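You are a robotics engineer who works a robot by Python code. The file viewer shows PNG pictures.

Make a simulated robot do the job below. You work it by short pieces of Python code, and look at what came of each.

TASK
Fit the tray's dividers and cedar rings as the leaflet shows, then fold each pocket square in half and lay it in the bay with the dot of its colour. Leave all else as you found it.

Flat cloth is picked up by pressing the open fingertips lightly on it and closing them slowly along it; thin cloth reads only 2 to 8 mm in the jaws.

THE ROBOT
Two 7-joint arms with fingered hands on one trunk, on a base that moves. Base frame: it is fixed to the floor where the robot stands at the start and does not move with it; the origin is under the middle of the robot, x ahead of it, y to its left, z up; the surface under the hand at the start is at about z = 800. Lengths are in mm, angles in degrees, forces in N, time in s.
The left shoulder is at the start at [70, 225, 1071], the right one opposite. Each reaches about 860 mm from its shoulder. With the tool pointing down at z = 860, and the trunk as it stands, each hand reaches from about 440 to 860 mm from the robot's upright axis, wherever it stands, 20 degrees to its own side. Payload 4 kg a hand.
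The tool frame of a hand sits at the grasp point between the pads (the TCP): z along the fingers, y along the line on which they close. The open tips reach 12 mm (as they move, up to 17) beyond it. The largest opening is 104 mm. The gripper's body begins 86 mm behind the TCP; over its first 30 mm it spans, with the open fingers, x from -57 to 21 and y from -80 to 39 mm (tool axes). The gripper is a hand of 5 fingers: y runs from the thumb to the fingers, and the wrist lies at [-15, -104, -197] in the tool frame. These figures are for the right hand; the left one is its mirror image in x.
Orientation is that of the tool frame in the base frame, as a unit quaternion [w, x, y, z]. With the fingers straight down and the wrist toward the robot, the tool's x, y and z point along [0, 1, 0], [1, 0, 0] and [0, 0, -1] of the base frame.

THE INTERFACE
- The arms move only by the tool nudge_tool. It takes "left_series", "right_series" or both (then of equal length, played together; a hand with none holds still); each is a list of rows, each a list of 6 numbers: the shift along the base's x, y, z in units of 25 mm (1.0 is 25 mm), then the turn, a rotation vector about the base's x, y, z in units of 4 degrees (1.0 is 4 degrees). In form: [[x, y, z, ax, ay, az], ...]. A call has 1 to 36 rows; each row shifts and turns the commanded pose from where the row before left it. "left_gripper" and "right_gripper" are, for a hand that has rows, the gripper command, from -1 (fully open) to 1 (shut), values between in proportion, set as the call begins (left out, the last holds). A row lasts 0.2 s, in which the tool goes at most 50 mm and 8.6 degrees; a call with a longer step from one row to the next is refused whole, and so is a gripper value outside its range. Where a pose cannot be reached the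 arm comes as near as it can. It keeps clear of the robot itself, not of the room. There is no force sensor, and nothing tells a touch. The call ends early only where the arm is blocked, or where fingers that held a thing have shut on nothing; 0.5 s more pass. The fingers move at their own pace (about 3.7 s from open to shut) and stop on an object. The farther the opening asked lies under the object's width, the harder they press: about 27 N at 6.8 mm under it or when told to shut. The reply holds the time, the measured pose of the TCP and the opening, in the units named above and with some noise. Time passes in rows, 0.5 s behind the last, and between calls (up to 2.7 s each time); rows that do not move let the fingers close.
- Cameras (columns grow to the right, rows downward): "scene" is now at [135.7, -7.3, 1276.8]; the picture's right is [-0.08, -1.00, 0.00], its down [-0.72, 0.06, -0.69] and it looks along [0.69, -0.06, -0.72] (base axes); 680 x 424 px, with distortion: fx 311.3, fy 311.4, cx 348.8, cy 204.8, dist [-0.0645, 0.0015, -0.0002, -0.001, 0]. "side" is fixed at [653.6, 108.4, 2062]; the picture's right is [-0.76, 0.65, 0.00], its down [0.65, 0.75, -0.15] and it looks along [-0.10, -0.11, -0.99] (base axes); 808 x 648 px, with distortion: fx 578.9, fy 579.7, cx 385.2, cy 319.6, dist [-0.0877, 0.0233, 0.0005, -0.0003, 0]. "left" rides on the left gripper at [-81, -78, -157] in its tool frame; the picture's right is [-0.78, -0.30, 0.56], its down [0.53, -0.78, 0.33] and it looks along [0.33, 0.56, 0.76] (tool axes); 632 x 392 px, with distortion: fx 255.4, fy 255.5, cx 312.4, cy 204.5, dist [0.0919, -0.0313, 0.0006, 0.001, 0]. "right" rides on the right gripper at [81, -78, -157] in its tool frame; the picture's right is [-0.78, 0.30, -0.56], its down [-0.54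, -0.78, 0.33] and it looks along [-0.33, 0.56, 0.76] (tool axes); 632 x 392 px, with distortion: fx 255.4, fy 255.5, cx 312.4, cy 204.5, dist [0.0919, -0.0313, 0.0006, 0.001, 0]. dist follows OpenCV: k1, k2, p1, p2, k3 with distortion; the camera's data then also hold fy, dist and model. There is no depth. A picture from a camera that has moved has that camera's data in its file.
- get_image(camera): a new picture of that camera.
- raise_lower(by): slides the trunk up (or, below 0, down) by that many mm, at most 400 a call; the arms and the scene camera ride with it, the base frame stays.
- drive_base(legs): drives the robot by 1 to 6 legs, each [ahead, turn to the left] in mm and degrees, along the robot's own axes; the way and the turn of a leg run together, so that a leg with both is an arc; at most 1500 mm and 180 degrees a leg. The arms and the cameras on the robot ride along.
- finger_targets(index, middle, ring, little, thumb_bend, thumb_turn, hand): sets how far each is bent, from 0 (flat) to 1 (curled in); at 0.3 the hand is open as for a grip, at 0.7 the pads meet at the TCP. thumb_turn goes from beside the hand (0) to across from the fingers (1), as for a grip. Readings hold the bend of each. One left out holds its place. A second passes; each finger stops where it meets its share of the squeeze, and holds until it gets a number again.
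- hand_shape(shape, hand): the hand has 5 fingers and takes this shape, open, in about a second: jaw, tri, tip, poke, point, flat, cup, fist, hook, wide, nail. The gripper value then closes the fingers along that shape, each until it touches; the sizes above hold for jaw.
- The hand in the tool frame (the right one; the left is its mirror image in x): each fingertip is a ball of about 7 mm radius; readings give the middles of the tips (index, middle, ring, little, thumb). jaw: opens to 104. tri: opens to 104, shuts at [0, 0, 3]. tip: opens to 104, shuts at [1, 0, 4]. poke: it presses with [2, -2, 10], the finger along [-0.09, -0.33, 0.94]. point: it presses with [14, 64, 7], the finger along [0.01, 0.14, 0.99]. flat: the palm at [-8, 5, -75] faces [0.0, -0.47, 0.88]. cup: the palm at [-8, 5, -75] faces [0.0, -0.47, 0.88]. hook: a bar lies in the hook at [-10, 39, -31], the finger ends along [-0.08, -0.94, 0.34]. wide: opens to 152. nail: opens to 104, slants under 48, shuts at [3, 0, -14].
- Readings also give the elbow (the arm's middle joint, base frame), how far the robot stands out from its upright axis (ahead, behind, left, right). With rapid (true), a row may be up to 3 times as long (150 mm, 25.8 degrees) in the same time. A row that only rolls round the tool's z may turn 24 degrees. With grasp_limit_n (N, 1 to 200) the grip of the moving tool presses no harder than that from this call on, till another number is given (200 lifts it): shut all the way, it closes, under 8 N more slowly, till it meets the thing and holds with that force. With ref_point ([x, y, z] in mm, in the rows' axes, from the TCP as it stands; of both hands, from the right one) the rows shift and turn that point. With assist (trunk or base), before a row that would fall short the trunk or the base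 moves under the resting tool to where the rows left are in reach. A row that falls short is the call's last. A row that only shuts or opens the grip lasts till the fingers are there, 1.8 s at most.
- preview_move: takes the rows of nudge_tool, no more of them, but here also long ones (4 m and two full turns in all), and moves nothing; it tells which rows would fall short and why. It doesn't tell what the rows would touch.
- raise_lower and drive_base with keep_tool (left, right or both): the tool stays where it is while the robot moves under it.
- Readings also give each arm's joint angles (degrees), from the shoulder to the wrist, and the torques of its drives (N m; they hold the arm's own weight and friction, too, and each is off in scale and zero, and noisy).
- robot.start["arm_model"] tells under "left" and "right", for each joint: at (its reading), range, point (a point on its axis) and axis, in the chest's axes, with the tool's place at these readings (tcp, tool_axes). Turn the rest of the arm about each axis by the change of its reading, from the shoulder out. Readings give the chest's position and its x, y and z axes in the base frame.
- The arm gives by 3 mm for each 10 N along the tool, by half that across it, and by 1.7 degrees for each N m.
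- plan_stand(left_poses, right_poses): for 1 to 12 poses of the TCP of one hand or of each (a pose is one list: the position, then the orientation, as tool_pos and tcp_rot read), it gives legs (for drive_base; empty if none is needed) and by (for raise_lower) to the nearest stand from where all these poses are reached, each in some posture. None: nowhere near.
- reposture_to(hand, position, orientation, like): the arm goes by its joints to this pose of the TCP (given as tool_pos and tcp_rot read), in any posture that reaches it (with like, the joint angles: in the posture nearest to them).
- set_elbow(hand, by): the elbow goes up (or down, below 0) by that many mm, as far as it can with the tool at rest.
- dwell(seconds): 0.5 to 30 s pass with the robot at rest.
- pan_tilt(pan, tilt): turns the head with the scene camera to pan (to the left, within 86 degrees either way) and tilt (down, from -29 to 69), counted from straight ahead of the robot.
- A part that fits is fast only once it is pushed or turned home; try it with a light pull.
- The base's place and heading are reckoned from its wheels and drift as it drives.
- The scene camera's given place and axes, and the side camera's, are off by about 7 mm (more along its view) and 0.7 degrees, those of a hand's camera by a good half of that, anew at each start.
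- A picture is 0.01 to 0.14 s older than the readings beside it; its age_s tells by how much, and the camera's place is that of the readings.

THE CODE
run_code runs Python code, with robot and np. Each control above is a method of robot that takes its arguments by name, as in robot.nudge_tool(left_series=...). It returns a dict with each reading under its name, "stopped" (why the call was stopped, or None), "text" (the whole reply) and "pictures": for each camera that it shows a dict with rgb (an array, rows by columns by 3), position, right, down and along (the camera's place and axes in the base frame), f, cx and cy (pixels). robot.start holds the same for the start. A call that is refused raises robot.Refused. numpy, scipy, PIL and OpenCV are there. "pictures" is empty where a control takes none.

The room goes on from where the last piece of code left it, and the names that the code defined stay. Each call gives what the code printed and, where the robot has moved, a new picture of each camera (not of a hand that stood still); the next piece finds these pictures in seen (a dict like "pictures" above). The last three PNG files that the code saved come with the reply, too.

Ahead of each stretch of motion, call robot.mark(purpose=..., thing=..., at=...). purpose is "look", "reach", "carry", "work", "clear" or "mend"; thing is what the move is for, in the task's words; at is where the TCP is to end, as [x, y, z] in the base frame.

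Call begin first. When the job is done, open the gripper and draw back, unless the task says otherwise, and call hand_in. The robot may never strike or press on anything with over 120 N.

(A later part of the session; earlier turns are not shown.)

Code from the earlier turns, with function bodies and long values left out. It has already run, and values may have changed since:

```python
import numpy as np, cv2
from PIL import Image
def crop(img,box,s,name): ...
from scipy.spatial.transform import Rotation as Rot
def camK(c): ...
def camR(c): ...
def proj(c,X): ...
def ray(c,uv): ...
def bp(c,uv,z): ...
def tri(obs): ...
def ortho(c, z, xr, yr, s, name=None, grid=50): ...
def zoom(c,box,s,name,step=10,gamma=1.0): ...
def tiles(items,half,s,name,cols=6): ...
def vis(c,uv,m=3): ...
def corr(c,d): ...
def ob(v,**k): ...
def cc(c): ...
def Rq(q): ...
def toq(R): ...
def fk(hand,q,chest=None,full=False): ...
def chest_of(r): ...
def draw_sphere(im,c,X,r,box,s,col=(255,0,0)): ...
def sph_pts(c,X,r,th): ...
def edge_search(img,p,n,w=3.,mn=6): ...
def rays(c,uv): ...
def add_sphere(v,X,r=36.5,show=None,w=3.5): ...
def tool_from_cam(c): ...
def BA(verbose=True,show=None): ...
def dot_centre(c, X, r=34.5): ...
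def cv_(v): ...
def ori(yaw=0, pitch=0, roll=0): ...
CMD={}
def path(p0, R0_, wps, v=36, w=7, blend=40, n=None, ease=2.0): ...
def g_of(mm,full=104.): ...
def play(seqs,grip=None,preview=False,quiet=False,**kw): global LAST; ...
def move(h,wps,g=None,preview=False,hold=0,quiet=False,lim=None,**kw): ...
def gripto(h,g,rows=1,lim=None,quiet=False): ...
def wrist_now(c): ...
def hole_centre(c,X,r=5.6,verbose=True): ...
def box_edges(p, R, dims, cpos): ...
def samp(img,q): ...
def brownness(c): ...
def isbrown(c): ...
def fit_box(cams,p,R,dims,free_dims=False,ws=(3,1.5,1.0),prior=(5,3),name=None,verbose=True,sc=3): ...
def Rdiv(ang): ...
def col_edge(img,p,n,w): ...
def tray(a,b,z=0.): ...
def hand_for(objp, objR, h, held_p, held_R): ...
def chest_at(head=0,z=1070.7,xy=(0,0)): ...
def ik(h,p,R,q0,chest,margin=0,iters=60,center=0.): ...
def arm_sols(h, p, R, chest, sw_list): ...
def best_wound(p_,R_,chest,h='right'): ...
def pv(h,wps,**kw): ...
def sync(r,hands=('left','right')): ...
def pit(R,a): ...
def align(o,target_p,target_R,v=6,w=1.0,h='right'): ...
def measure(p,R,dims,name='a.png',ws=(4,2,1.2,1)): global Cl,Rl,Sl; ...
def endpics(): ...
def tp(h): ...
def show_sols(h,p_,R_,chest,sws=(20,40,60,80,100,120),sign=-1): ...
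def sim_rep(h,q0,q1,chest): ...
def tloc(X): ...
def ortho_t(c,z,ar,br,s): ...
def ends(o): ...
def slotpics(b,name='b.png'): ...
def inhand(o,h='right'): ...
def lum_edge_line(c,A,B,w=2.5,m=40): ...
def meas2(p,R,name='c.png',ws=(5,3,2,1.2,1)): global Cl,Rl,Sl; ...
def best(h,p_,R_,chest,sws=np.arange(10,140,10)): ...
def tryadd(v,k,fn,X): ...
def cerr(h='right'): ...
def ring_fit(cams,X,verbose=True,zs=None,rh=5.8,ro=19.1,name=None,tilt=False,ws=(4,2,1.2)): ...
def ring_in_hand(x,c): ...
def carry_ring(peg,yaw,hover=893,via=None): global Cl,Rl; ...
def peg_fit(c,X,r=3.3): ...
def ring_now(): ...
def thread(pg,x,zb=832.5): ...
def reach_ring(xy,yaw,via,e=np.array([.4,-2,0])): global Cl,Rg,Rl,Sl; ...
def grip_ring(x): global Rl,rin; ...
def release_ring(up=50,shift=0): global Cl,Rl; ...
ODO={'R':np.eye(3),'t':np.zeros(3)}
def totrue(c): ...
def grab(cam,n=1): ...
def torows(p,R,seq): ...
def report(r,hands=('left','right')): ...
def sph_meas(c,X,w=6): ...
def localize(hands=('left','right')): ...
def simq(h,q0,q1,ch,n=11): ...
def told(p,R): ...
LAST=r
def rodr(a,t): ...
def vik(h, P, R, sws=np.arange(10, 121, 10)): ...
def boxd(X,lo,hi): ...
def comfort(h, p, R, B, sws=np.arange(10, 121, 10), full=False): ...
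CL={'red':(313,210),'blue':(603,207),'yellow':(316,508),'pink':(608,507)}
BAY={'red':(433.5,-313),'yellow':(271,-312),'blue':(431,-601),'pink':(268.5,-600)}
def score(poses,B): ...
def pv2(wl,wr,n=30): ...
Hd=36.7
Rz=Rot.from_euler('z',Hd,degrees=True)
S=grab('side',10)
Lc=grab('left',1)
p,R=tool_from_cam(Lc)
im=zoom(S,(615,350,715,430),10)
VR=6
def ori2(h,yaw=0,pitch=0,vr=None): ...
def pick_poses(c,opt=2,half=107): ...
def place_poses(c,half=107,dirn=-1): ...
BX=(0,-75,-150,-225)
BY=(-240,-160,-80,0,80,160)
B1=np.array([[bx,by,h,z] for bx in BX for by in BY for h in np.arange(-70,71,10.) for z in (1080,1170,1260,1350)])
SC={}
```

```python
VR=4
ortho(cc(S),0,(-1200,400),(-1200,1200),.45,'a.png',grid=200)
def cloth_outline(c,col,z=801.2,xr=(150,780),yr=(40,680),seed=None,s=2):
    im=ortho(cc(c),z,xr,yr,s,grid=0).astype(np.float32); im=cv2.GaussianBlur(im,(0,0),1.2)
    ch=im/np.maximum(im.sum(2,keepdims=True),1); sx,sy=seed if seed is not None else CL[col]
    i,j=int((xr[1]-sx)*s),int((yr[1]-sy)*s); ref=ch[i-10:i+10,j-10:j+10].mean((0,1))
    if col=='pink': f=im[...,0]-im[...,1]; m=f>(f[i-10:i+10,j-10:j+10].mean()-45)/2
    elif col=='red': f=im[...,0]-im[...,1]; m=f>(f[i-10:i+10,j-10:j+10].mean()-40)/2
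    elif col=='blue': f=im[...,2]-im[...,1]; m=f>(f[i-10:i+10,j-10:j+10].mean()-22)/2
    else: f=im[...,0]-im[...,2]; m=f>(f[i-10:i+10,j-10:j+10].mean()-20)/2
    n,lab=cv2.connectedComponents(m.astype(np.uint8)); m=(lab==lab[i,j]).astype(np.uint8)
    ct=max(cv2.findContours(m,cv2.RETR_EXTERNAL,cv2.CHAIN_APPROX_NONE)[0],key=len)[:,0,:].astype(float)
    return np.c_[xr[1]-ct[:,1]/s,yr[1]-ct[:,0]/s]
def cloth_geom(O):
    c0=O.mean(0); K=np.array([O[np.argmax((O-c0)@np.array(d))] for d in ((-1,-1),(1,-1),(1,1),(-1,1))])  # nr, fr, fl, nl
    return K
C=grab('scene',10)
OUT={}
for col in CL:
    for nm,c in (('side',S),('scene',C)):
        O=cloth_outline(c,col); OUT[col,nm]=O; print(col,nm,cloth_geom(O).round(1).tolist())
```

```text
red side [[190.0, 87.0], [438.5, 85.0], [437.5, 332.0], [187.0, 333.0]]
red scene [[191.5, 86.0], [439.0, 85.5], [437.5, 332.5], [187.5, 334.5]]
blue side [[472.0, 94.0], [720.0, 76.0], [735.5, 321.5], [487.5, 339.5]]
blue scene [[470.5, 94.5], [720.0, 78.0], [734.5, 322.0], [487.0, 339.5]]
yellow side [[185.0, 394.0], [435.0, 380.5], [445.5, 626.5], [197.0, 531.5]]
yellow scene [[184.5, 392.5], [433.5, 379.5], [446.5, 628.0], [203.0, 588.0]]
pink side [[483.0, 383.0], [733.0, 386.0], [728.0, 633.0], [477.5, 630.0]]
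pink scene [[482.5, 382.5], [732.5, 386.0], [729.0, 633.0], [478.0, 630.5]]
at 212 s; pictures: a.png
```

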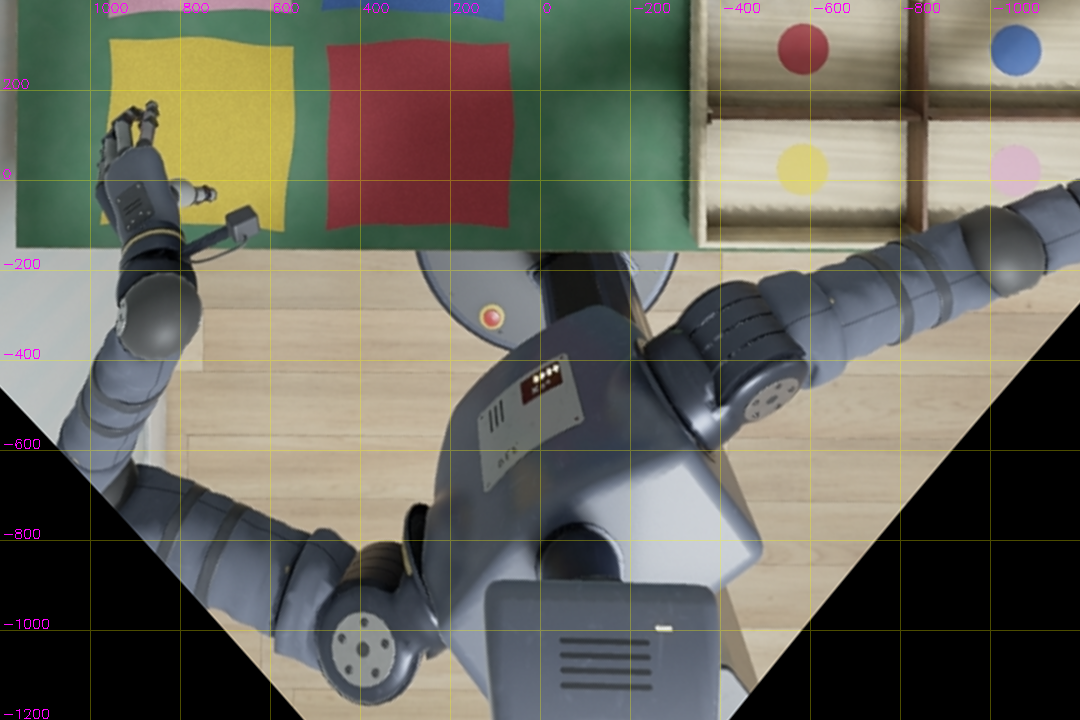

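```python
print(LAST['right_fingertips'],LAST['right_opening'])
for z in (1260,1300,1340):
    print(z,score(pick_poses('red'),np.array([[-151,-84,h,z] for h in (15,20,25)])).round(0),score(place_poses('red'),np.array([[-151,-84,h,z] for h in (-10,-15,-20)])).round(0))
def base_true(r=None):
    r=r or LAST; b=r['robot x, y, heading']; p=ODO['R']@np.r_[b[:2],0]+ODO['t']
    return np.array([p[0],p[1],b[2]+np.degrees(np.arctan2(ODO['R'][1,0],ODO['R'][0,0])),r['chest position'][2]])
print(base_true())
robot.mark(purpose='reach',thing='red pocket square',at=[315.,99.,811.])
r=robot.raise_lower(by=165); LAST=r; print(r['stopped'])
r=robot.drive_base(legs=[[-172,-16.7]]); LAST=r; print(r['stopped'],base_true())
r=robot.pan_tilt(pan=3,tilt=55); LAST=r
r=robot.hand_shape(shape='tip',hand='left'); LAST=r
sync(None); report(r)
```

```text
[[0.2, 29.3, 4.4], [-7.9, -3.7, -47.9], [-25.4, -6.9, -55.7], [-36.4, -7.5, -61.7], [-0.5, -29.5, 2.0]] 44.4
1260 [27. 32. 30.] [32. 30. 28.]
1300 [28. 31. 31.] [33. 35. 36.]
1340 [26. 30. 28.] [31. 36. 38.]
[  -0.69187981   -2.65318397   36.65657852 1137.3       ]
None
None [-151.39505846  -86.15139917   19.55657852 1302.2       ]
left pos [ 323.   256.9 1182.8] err [ 0.1  0.2 -0.3] roterr [ 0.  0. -0.] open 101.7 q [74.5, 39.7, -55.8, 110.8, 52.9, -98.3, 56.2]
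right pos [  72.8 -969.8 1064.3] err [-0.2 -0.4  0.4] roterr [0.  0.  0.1] open 44.4 q [-51.7, 56.4, 113.9, 39.4, 41.6, -67.8, -16.1]
t 219.4 stopped None chest [-151.8, -82.2, 1302.2] base [-150.9, -87.6, 19.9]
at 219 s; pictures: scene, right, left, side
```

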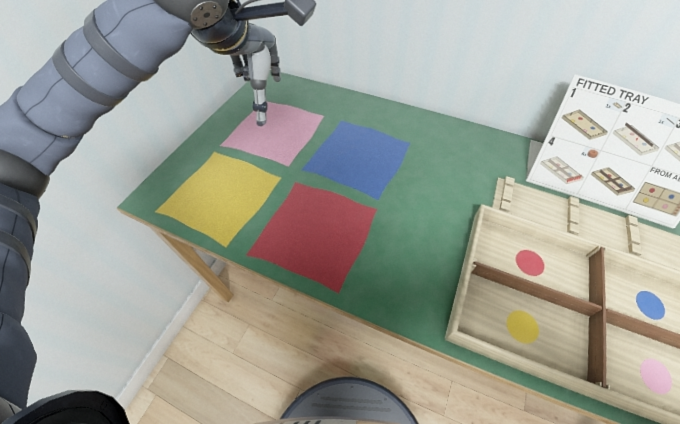

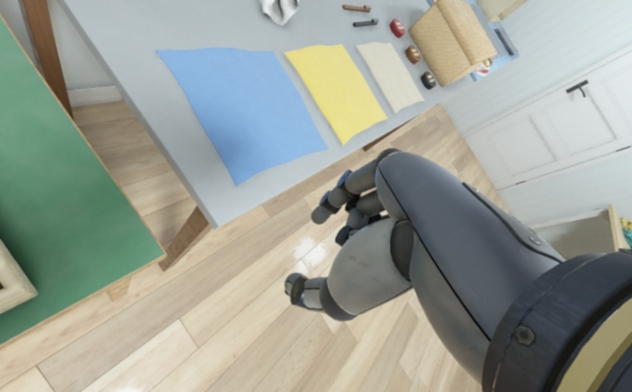

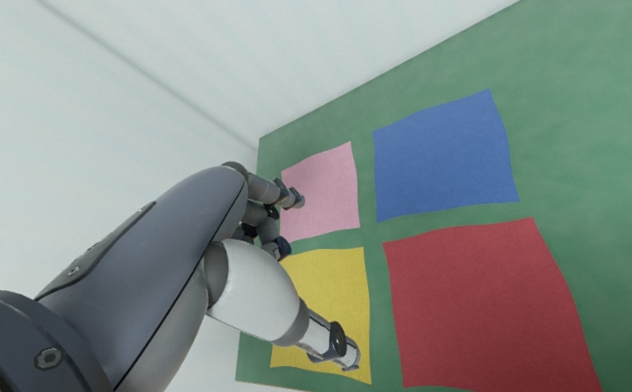

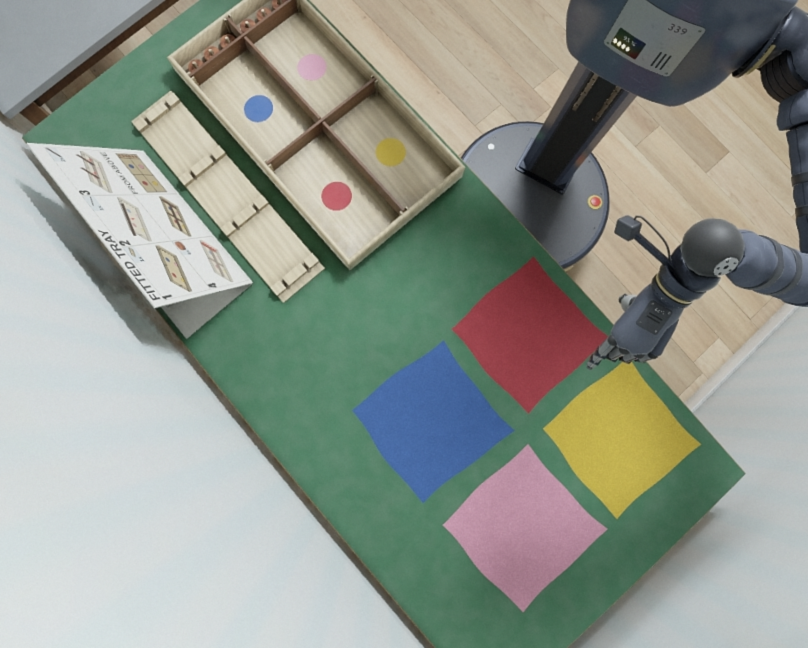

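```python
S=grab('side',12); Sfree=S; C=grab('scene',10)
for col in CL:
    OUT[col]=cloth_outline(S,col); print(col,cloth_geom(OUT[col]).round(1).tolist())
def midline(O,axis=0):
    # returns fold-line end points (on the two side edges) for a fold parallel to y
    K=cloth_geom(O); nr,fr,fl,nl=K
    a=(nr+fr)/2; b=(nl+fl)/2; u=(b-a)/np.linalg.norm(b-a); n=np.array([u[1],-u[0]])
    t=(O-a)@u; s=(O-a)@n; L=np.linalg.norm(b-a); mids=[]
    for tt in np.linspace(12,L-12,9):
        m=np.abs(t-tt)<1.5; mids.append((s[m].max()+s[m].min())/2)
    m=np.abs(s)<25; return a,u,n,np.array(mids),t[m&(t<L/2)].max(),t[m&(t>L/2)].min(),t[m&(t<L/2)].min(),t[m&(t>L/2)].max()
for col in CL:
    a,u,n,mids,t0,t1,t00,t11=midline(OUT[col]); print(col,a.round(1),'yaw',np.degrees(np.arctan2(n[1],n[0])).round(1),mids.round(1),round(t0,1),round(t1,1),round(t00,1),round(t11,1))
for col in CL: print(col,'scene',cloth_geom(cloth_outline(C,col)).round(1).tolist())
```

```text
red [[190.0, 87.5], [439.0, 85.5], [437.0, 332.5], [189.0, 330.5]]
blue [[471.0, 94.5], [720.5, 76.5], [735.5, 321.5], [487.0, 339.5]]
yellow [[187.0, 406.5], [434.5, 380.0], [445.5, 626.5], [196.0, 640.0]]
pink [[483.5, 382.5], [733.0, 386.0], [728.0, 633.0], [477.0, 630.0]]
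red [314.5  86.5] yaw 0.4 [0.6 2.2 4.4 6.1 6.5 6.2 4.8 3.  0.2] -5.8 243.9 -8.6 246.7
blue [595.8  85.5] yaw -3.6 [0.7 2.5 4.7 6.5 6.8 6.  5.  3.3 0.5] -6.0 243.4 -8.8 246.2
yellow [310.8 393.2] yaw -2.4 [0.  2.1 4.2 5.6 6.3 5.6 4.5 2.9 0.7] -12.2 237.9 -15.3 240.7
pink [608.2 384.2] yaw 1.3 [0.8 2.4 4.4 6.  6.6 6.3 4.9 3.1 0.2] -5.7 245.2 -8.5 248.2
red scene [[187.0, 87.0], [436.0, 85.0], [435.0, 330.0], [186.5, 332.0]]
blue scene [[469.0, 93.5], [717.5, 76.5], [732.0, 317.5], [486.0, 337.0]]
yellow scene [[183.5, 392.5], [431.0, 379.0], [444.0, 626.0], [197.0, 638.5]]
pink scene [[481.5, 380.5], [729.5, 385.0], [727.5, 612.5], [476.5, 627.5]]
at 219 s; pictures: none, as the robot has not moved
```

```python
KK={'red':[(188.5,86.5),(439.5,85),(437.5,333),(186.5,333.5)],'blue':[(470.5,93.5),(721,76),(735.5,322.5),(486,340)],
    'yellow':[(184.5,392),(435,379.5),(446,627.5),(195,640.5)],'pink':[(482.5,382),(734,385.5),(728,633.5),(476,630.5)]}
def pinch_pts(col,half=106,off=2.0):
    nr,fr,fl,nl=np.array(KK[col],float); a=(nr+fr)/2; b=(nl+fl)/2; L=np.linalg.norm(b-a); u=(b-a)/L; n=np.array([u[1],-u[0]])
    c=(a+b)/2-u*4.5+n*off; return {'left':c+u*half,'right':c-u*half},np.degrees(np.arctan2(n[1],n[0]))
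HH=('left','right')
def seq2(W,v=36,w=7,blend=40,ease=2.0,n=None):
    n=n or max(len(path(*CMD[h],W[h],v=v,w=w,blend=blend,ease=ease)) for h in HH)
    return {h:path(*CMD[h],W[h],v=v,w=w,blend=blend,ease=ease,n=n) for h in HH}
def prev2(Sq):
    n=len(Sq['left']); k=int(np.ceil(n/36))
    return n,robot.preview_move(**{h+'_series':torows(*CMD[h],Sq[h][::-1][::k][::-1]) for h in HH})['text'].split('\n')[0][:330]
PP,yw=pinch_pts('red'); print(PP,yw)
Rp={h:ori2(h,yw,1.5) for h in HH}
W={'left':[(np.r_[PP['left']+[0,15],930],Rp['left']),(np.r_[PP['left'],850],None)],
   'right':[((300,-620,1030),ori(-35)),((345,-120,970),ori(-8,0,2)),(np.r_[PP['right']+[0,-15],905],Rp['right']),(np.r_[PP['right'],850],None)]}
Sq=seq2(W,v=44,w=8)
W2={h:W[h]+[(np.r_[PP[h],810],None),(np.r_[PP[h],995],None)] for h in HH}
t=prev2(seq2(W2,v=44,w=8)); print(t); assert 'every row' in t[1]
print(min(np.linalg.norm(a[0]-b[0]) for a,b in zip(Sq['left'],Sq['right'])))
robot.mark(purpose='reach',thing='red pocket square',at=[float(PP['right'][0]),float(PP['right'][1]),811.])
r=play(Sq,{h:g_of(47) for h in HH})
localize()
for h in HH: print(h,CMD[h][0].round(1),r[h+'_fingertips'])
```

```text
{'left': array([314.17975946, 311.0128473 ]), 'right': array([315.89283484,  99.01976871])} 0.4629861206798853
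(35, 'every row is in reach')
211.99999999999994
left pos [314.7 310.7 849.5] err [ 0.5 -0.4 -0.5] roterr [-0.1  0.1 -0. ] open 46.5 q [40.0, 46.2, -64.0, 88.9, 43.4, -40.1, 28.7]
right pos [316.7  99.7 849.7] err [ 0.8  0.7 -0.3] roterr [-0.1  0.2  0. ] open 46.9 q [18.0, -0.9, -47.2, 90.2, -20.9, -84.0, 66.8]
t 225.9 stopped None chest [-151.6, -81.8, 1302.3] base [-150.9, -87.5, 19.9]
left wrist off by [1.  1.7 0. ] inliers 40
right wrist off by [1.9 0.2 0. ] inliers 29
correction [2.04 0.31 0.17]
left [315.9 311.8 849.7] [[0.5, 30.2, 4.0], [8.9, -3.9, -46.7], [25.1, -6.6, -54.8], [35.7, -7.4, -62.8], [0.6, -32.2, 3.4]]
right [318.6 101.  849.4] [[-0.1, 30.4, 4.4], [-7.9, -3.7, -47.9], [-25.4, -6.9, -55.7], [-36.4, -7.5, -61.7], [0.0, -31.1, 3.0]]
at 226 s; pictures: scene, right, left, side
```

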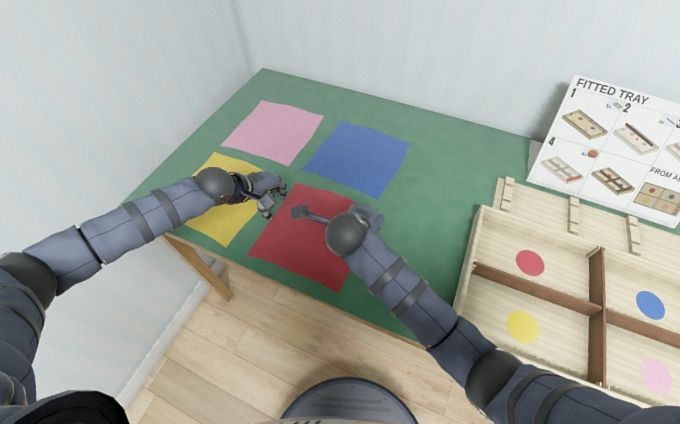

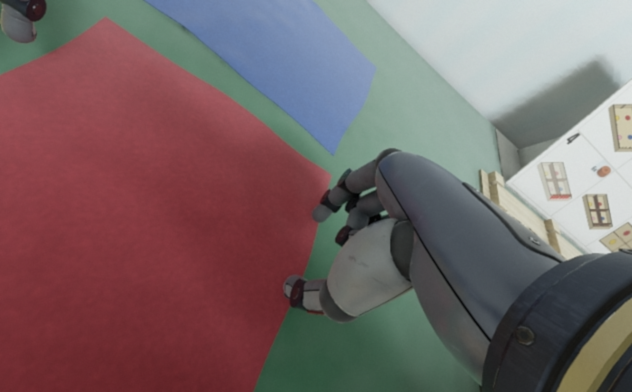

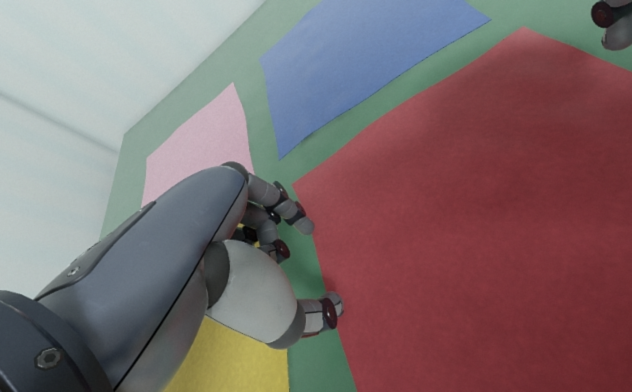

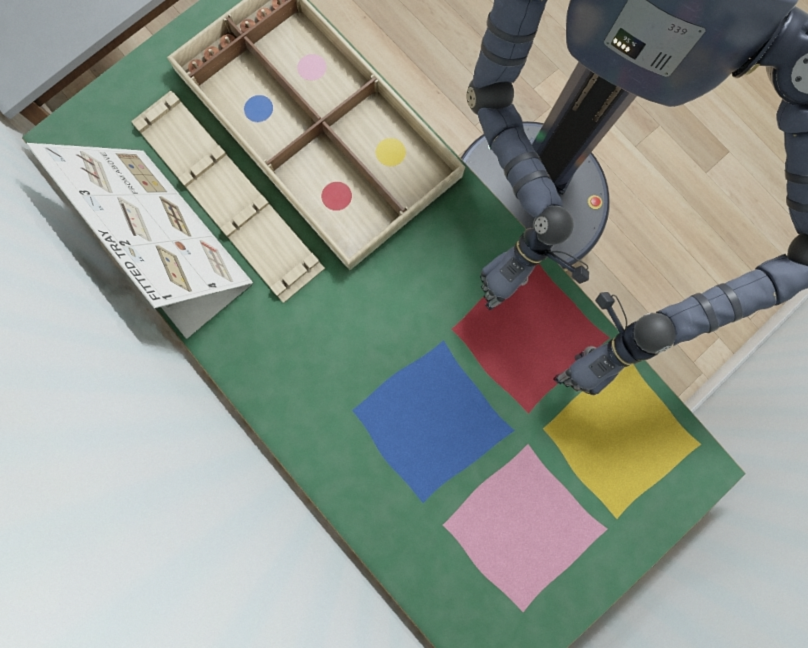

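```python
Rl=grab('right',8); Ll=grab('left',8)
a=ortho(cc(Rl),801.2,(230,480),(50,370),2.2); b=ortho(cc(Ll),801.2,(230,480),(50,370),2.2)
for im in (a,b):
    for q in OUT['red'][::12]: cv2.circle(im,(int((370-q[1])*2.2),int((480-q[0])*2.2)),1,(255,255,255),-1)
    for h in HH:
        for d in (-30,30): cv2.circle(im,(int((370-PP[h][1])*2.2),int((480-PP[h][0]-d)*2.2)),int(7*2.2),(0,255,255),1)
Image.fromarray(np.hstack([b,a])).save('a.png')
print(r['left_joint torques'],r['right_joint torques'])
```

```text
[12.06, 4.0, 6.29, 3.82, -0.3, 0.82, -0.14] [7.39, -5.61, 3.58, 7.13, -0.59, 0.33, -0.01]
at 226 s; pictures: a.png
```

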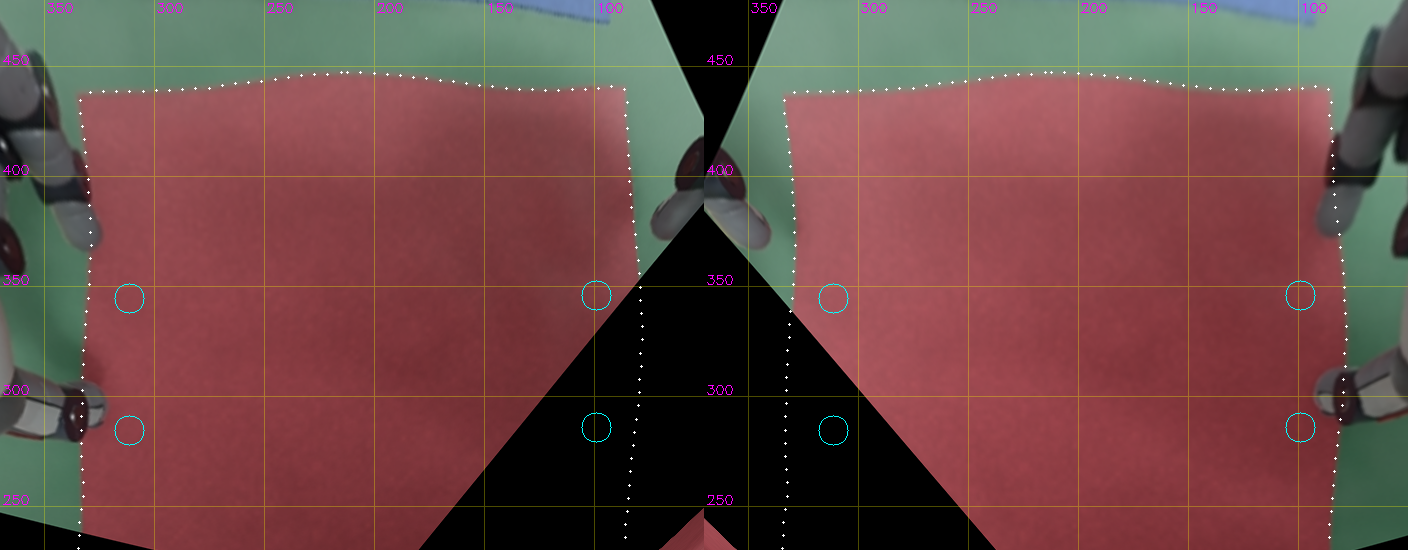

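```python
def press(PP,Rp,z=810.2):
    Sq=seq2({h:[(np.r_[PP[h],818],Rp[h])] for h in HH},v=14,ease=1)
    for h in HH: Sq[h]+=path(*Sq[h][-1],[(np.r_[PP[h],z],None)],v=3,ease=1)
    r=play(Sq)
    for h in HH: print(h,'give',cerr(h).round(2),r[h+'_fingertips'][0],r[h+'_fingertips'][4],r[h+'_joint torques'])
    return r
r=press(PP,Rp)
Rl=grab('right',8); Ll=grab('left',8)
Image.fromarray(np.hstack([zoom(Ll,(250,170,390,330),4),zoom(Rl,(240,170,380,330),4)])).save('a.png')
```

```text
left pos [314.3 310.9 812.7] err [ 0.1 -0.1  2.5] roterr [-0.1  0.1  0.1] open 46.7 q [37.7, 43.4, -64.6, 83.2, 41.9, -35.7, 27.4]
right pos [315.5  99.  812.2] err [-0.4  0.   2. ] roterr [ 0.2 -0.1 -0.3] open 47.6 q [16.2, -0.9, -47.7, 84.8, -23.0, -78.0, 70.3]
t 227.9 stopped None chest [-152.7, -82.3, 1302.4] base [-150.9, -87.5, 19.9]
left give [ 0.2  -0.2   2.78] [0.5, 30.2, 4.0] [0.6, -32.2, 3.4] [10.49, 4.08, 4.53, 3.03, -0.26, 0.17, -0.26]
right give [-0.09  0.11  1.6 ] [-0.1, 30.4, 4.4] [0.0, -31.1, 3.0] [5.68, -4.77, 3.66, 5.68, -0.38, 0.02, 0.0]
at 228 s; pictures: scene, right, left, side, a.png
```

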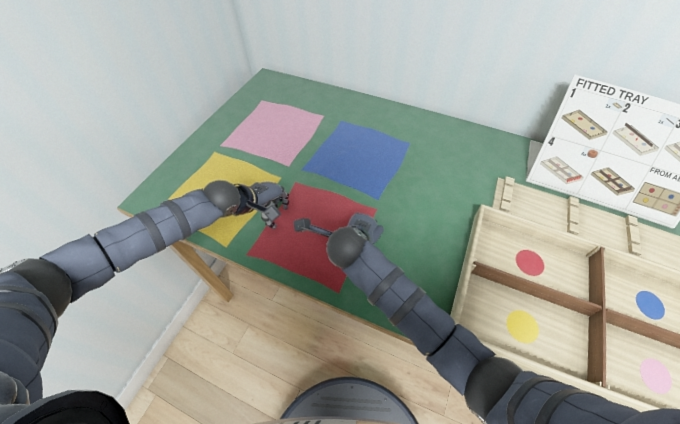

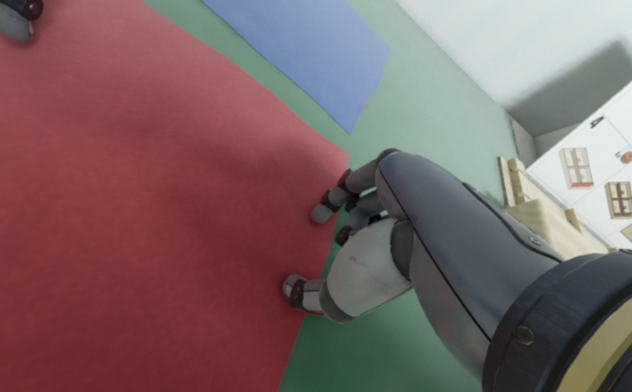

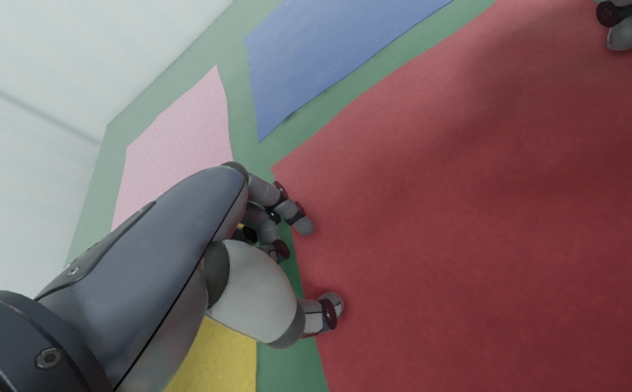

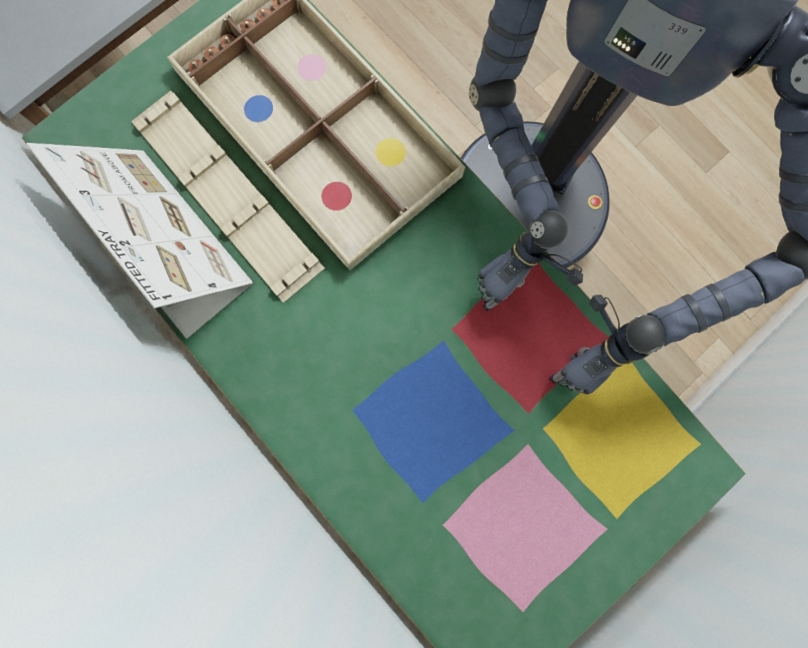

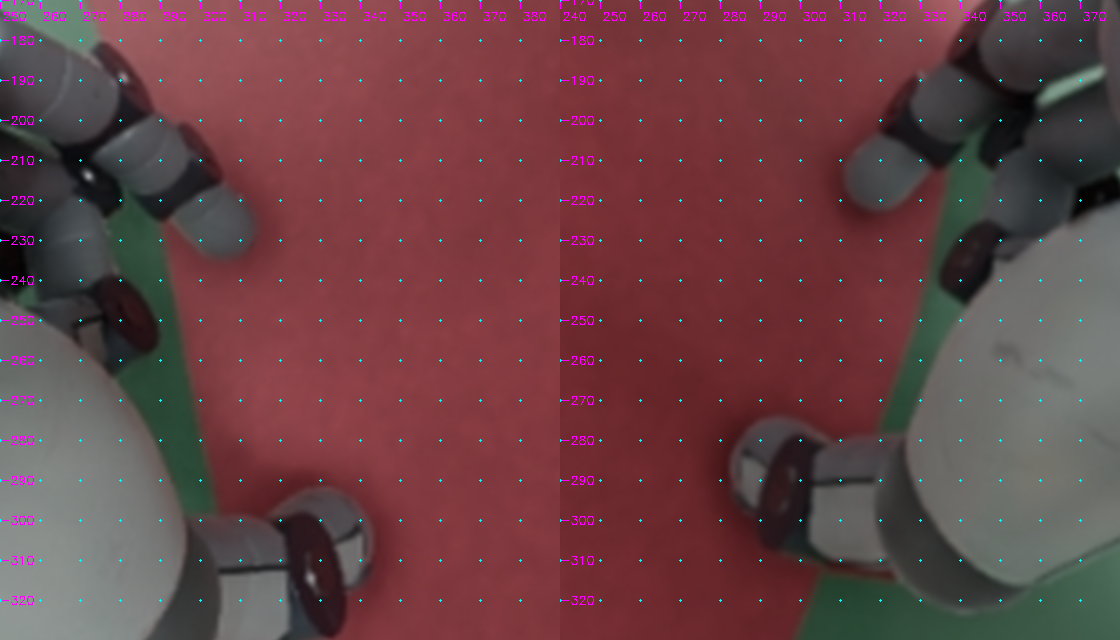

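```python
def tip_overlay(c,h,box,s=7,r=None):
    r=r or LAST; p,R=tool_from_cam(c); c2=cc(c); im=zoom(c,box,s); th=np.linspace(0,2*np.pi,40,endpoint=False)
    for i in (0,4):
        X=p+R@np.array(r[h+'_fingertips'][i])
        for rad,colr in ((7,(255,255,0)),(8.5,(0,255,255))):
            for q in sph_pts(c2,X,rad,th): cv2.circle(im,(int((q[0]-box[0])*s),int((q[1]-box[1])*s)),1,colr,-1)
        print(h,i,X.round(1))
    return im
Image.fromarray(np.hstack([tip_overlay(Ll,'left',(280,205,360,330),8),tip_overlay(Rl,'right',(270,190,350,315),8)])).save('a.png')
```

```text
left 0 [344.7 311.4 809.7]
left 4 [282.3 310.8 808.8]
right 0 [346.3  99.5 808.3]
right 4 [284.8  99.2 807.9]
at 228 s; pictures: a.png
```

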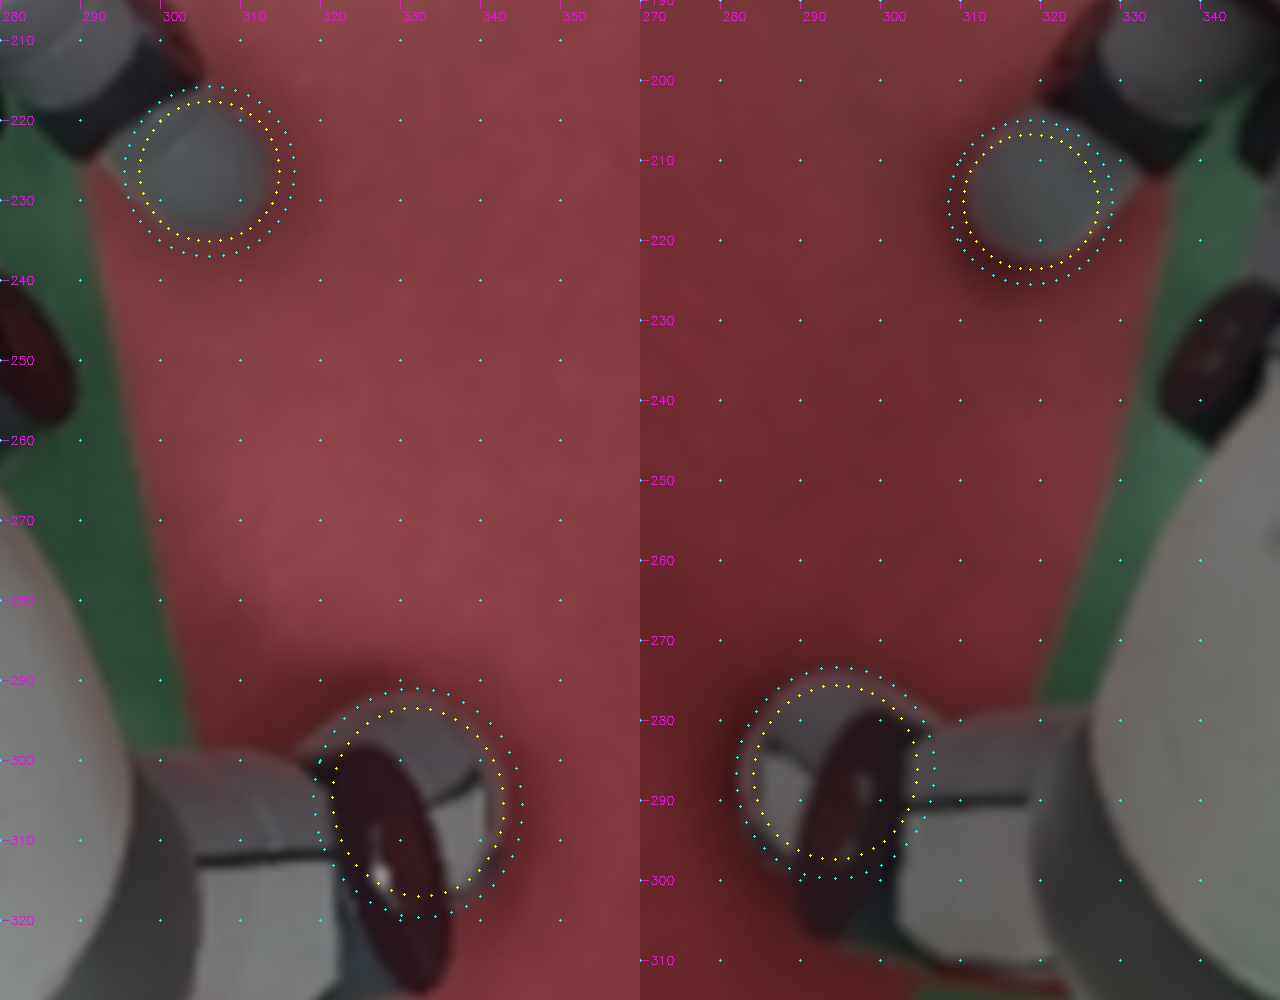

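```python
robot.mark(purpose='work',thing='red pocket square',at=[float(PP['right'][0]),float(PP['right'][1]),811.])
Rp={'left':ori2('left',yw,-.5),'right':ori2('right',yw,0)}; ZP={'left':809.4,'right':809.0}
r=play({h:path(*CMD[h],[(np.r_[PP[h],ZP[h]],Rp[h])],n=1) for h in HH})
for h in HH: print(h,'give',cerr(h).round(2),r[h+'_fingertips'][0],r[h+'_fingertips'][4],r[h+'_joint torques'])
r=play({h:[tuple(CMD[h])] for h in HH},{h:1 for h in HH},grasp_limit_n=12)
for h in HH: print(h,'give',cerr(h).round(2),r[h+'_fingertips'][0],r[h+'_fingertips'][4],r[h+'_joint torques'])
Rl=grab('right',8); Ll=grab('left',8)
Image.fromarray(np.hstack([zoom(Ll,(250,170,390,330),4),zoom(Rl,(240,170,380,330),4)])).save('a.png')
```

```text
left pos [314.2 310.5 812.4] err [ 0.  -0.5  3. ] roterr [ 0.2 -0.2 -0.3] open 45.5 q [38.9, 42.9, -65.4, 82.6, 43.8, -37.5, 25.9]
right pos [315.3  99.1 811.7] err [-0.6  0.1  2.7] roterr [ 0.2 -0.  -0.2] open 46.7 q [16.6, -1.1, -46.8, 84.6, -21.2, -78.5, 69.2]
t 228.6 stopped None chest [-152.6, -82.5, 1302.3] base [-150.9, -87.5, 19.9]
left give [-0.11 -0.67  3.28] [0.5, 30.2, 4.0] [0.0, -31.3, 3.8] [10.37, 3.29, 4.44, 3.05, -0.32, 0.37, -0.13]
right give [-0.38  0.09  2.38] [-0.1, 30.4, 4.4] [0.5, -30.9, 3.5] [5.39, -5.45, 2.51, 5.45, -0.1, -0.21, -0.05]
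left pos [314.6 310.7 812.3] err [ 0.4 -0.3  2.9] roterr [ 0.2 -0.2 -0.3] open 2.3 q [38.8, 42.9, -65.4, 82.6, 43.6, -37.3, 26.0]
right pos [315.   98.8 809.7] err [-0.9 -0.2  0.7] roterr [ 0.1 -0.1 -0.2] open 8.3 q [16.5, -1.1, -46.9, 84.4, -21.5, -78.4, 69.4]
t 232.1 stopped None chest [-152.3, -82.2, 1302.3] base [-150.9, -87.5, 19.9]
left give [ 0.73 -0.45  2.91] [0.4, 14.5, 4.2] [-0.2, -0.1, 3.2] [9.99, 3.67, 4.31, 2.81, -0.23, 0.09, -0.19]
right give [-0.47 -0.27  0.23] [1.9, 2.9, 2.1] [1.1, -7.2, 0.5] [7.06, -5.43, 3.24, 6.97, -0.72, 0.31, 0.12]
at 232 s; pictures: scene, right, left, side, a.png
```

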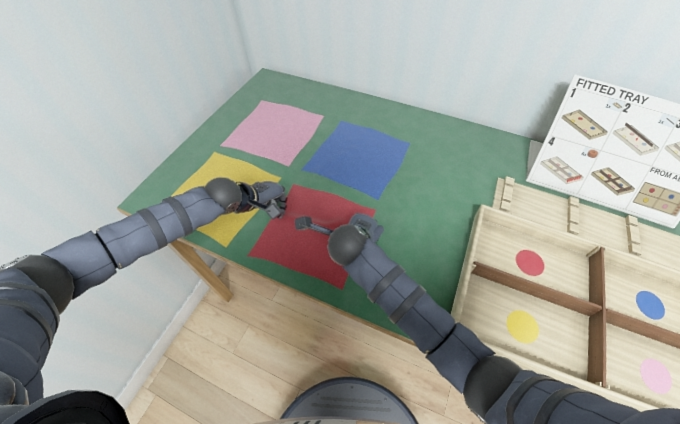

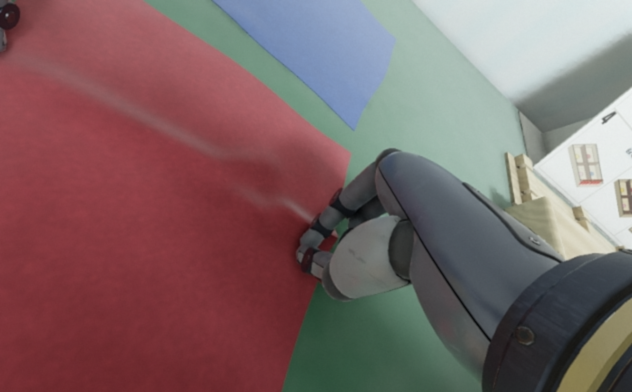

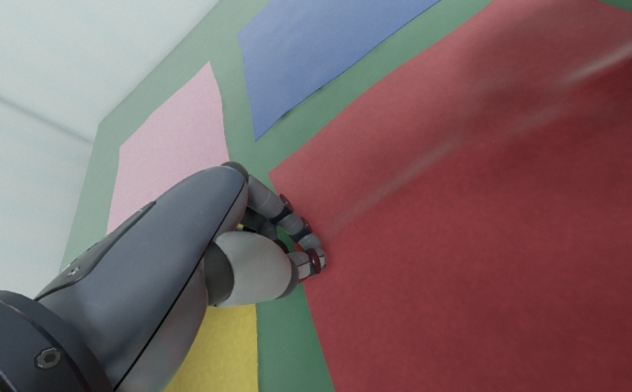

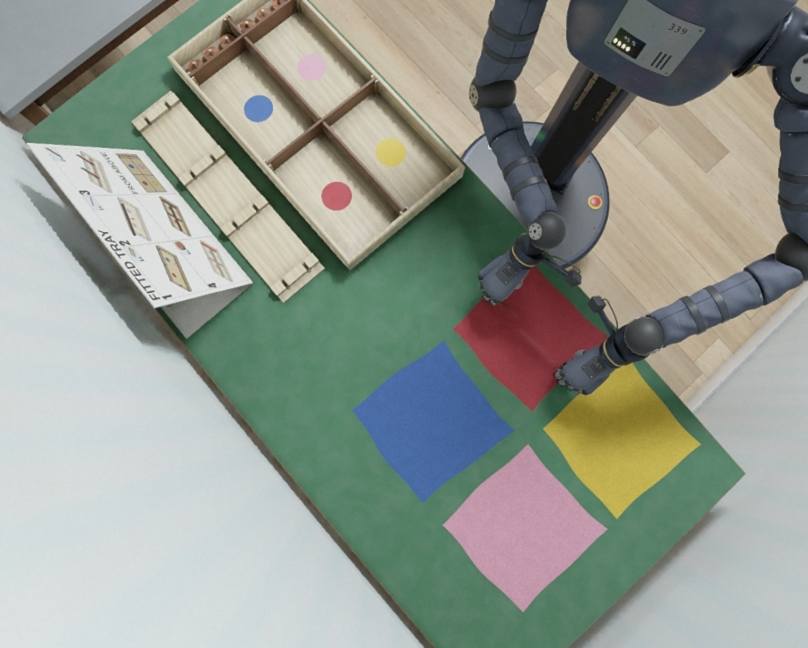

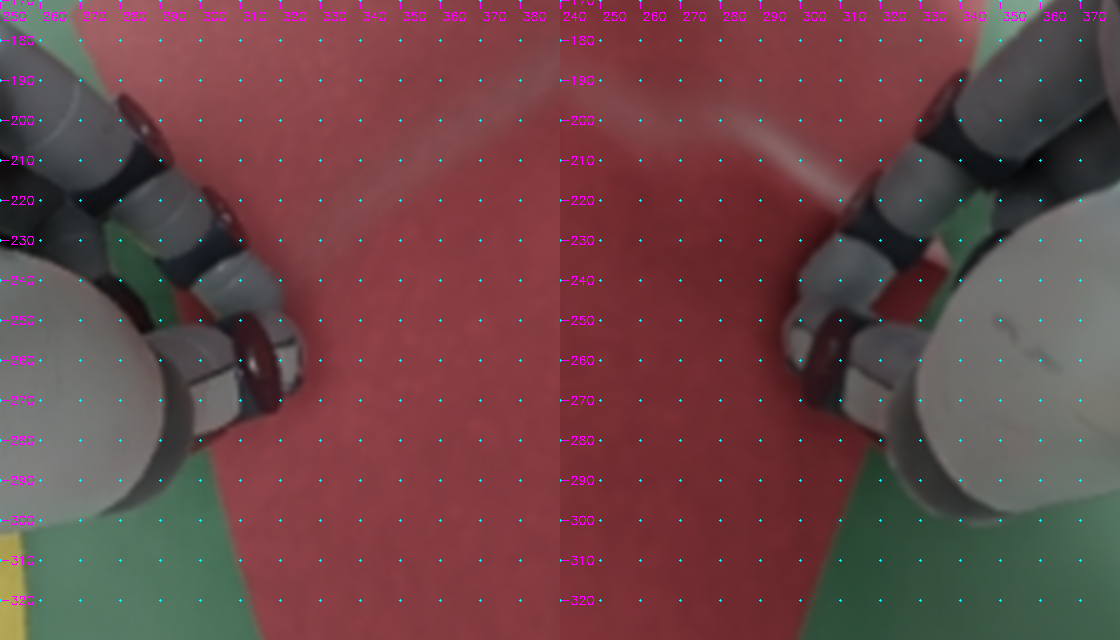

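```python
S=grab('side',10); C=grab('scene',10)
ims=[ortho(cc(c),801.2,(160,480),(50,370),2.0) for c in (S,C,Ll,Rl)]
for im in ims:
    for q in OUT['red'][::12]: cv2.circle(im,(int((370-q[1])*2),int((480-q[0])*2)),1,(255,255,255),-1)
Image.fromarray(np.vstack([np.hstack(ims[:2]),np.hstack(ims[2:])])).save('a.png')
Image.fromarray(np.hstack([tip_overlay(Ll,'left',(270,205,350,300),8),tip_overlay(Rl,'right',(275,200,355,295),8)])).save('b.png')
print({k:v for k,v in LAST.items() if 'bend' in k or 'tips' in k or 'open' in k})
print(LAST['text'][-1500:])
```

```text
left 0 [329.4 310.7 808.1]
left 4 [314.8 310.2 809.1]
right 0 [318.3 100.8 807.3]
right 4 [308.2  99.9 808.8]
{'left_opening': 2.3, 'left_bend': [0.64, 0.94, 0.95, 0.96, 0.7, 1.0], 'left_fingertips': [[0.4, 14.5, 4.2], [9.0, -3.7, -48.1], [25.1, -6.8, -55.9], [35.7, -7.4, -62.8], [-0.2, -0.1, 3.2]], 'right_opening': 8.3, 'right_bend': [0.72, 0.98, 0.99, 1.0, 0.67, 1.0], 'right_fingertips': [[1.9, 2.9, 2.1], [-7.7, -3.0, -54.7], [-25.3, -8.2, -62.1], [-37.0, -8.2, -68.3], [1.1, -7.2, 0.5]]}
clock: 232.1
left_tool_pos: [311.6, 310.8, 812.3]
left_tcp_rot: [0.022, 0.705, 0.709, -0.025]
left_opening: 2.3
left_shape: tip
left_bend: [0.64, 0.94, 0.95, 0.96, 0.7, 1.0]
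left_fingertips: [[0.4, 14.5, 4.2], [9.0, -3.7, -48.1], [25.1, -6.8, -55.9], [35.7, -7.4, -62.8], [-0.2, -0.1, 3.2]]
left_joint angles: [38.8, 42.9, -65.4, 82.6, 43.6, -37.3, 26.0]
left_joint torques: [9.99, 3.67, 4.31, 2.81, -0.23, 0.09, -0.19]
left_elbow: [-77.0, 408.0, 1110.0]
right_tool_pos: [312.6, 98.9, 809.7]
right_tcp_rot: [-0.025, 0.704, 0.709, 0.026]
right_opening: 8.3
right_shape: tip
right_bend: [0.72, 0.98, 0.99, 1.0, 0.67, 1.0]
right_fingertips: [[1.9, 2.9, 2.1], [-7.7, -3.0, -54.7], [-25.3, -8.2, -62.1], [-37.0, -8.2, -68.3], [1.1, -7.2, 0.5]]
right_joint angles: [16.5, -1.1, -46.9, 84.4, -21.5, -78.4, 69.4]
right_joint torques: [7.06, -5.43, 3.24, 6.97, -0.72, 0.31, 0.12]
right_elbow: [83.0, -215.0, 990.0]
left joints allow a turn about the tool's z of: [10.0, -150.0]
right joints allow a turn about the tool's z of: [10.0, -180.0]
trunk travel left (down, up): [-797.0, 143.0]
robot x, y, heading: [-150.9, -87.5, 19.9]
stands out: [620.0, 270.0, 510.0, 310.0]
chest position: [-152.3, -82.2, 1302.3]
chest axes: [[0.9413, 0.3374, 0.0004], [-0.3374, 0.9413, 0.0001], [-0.0003, -0.0002, 1.0]]
head pan, tilt: [3.1, 55.0]
at 232 s; pictures: a.png, b.png
```

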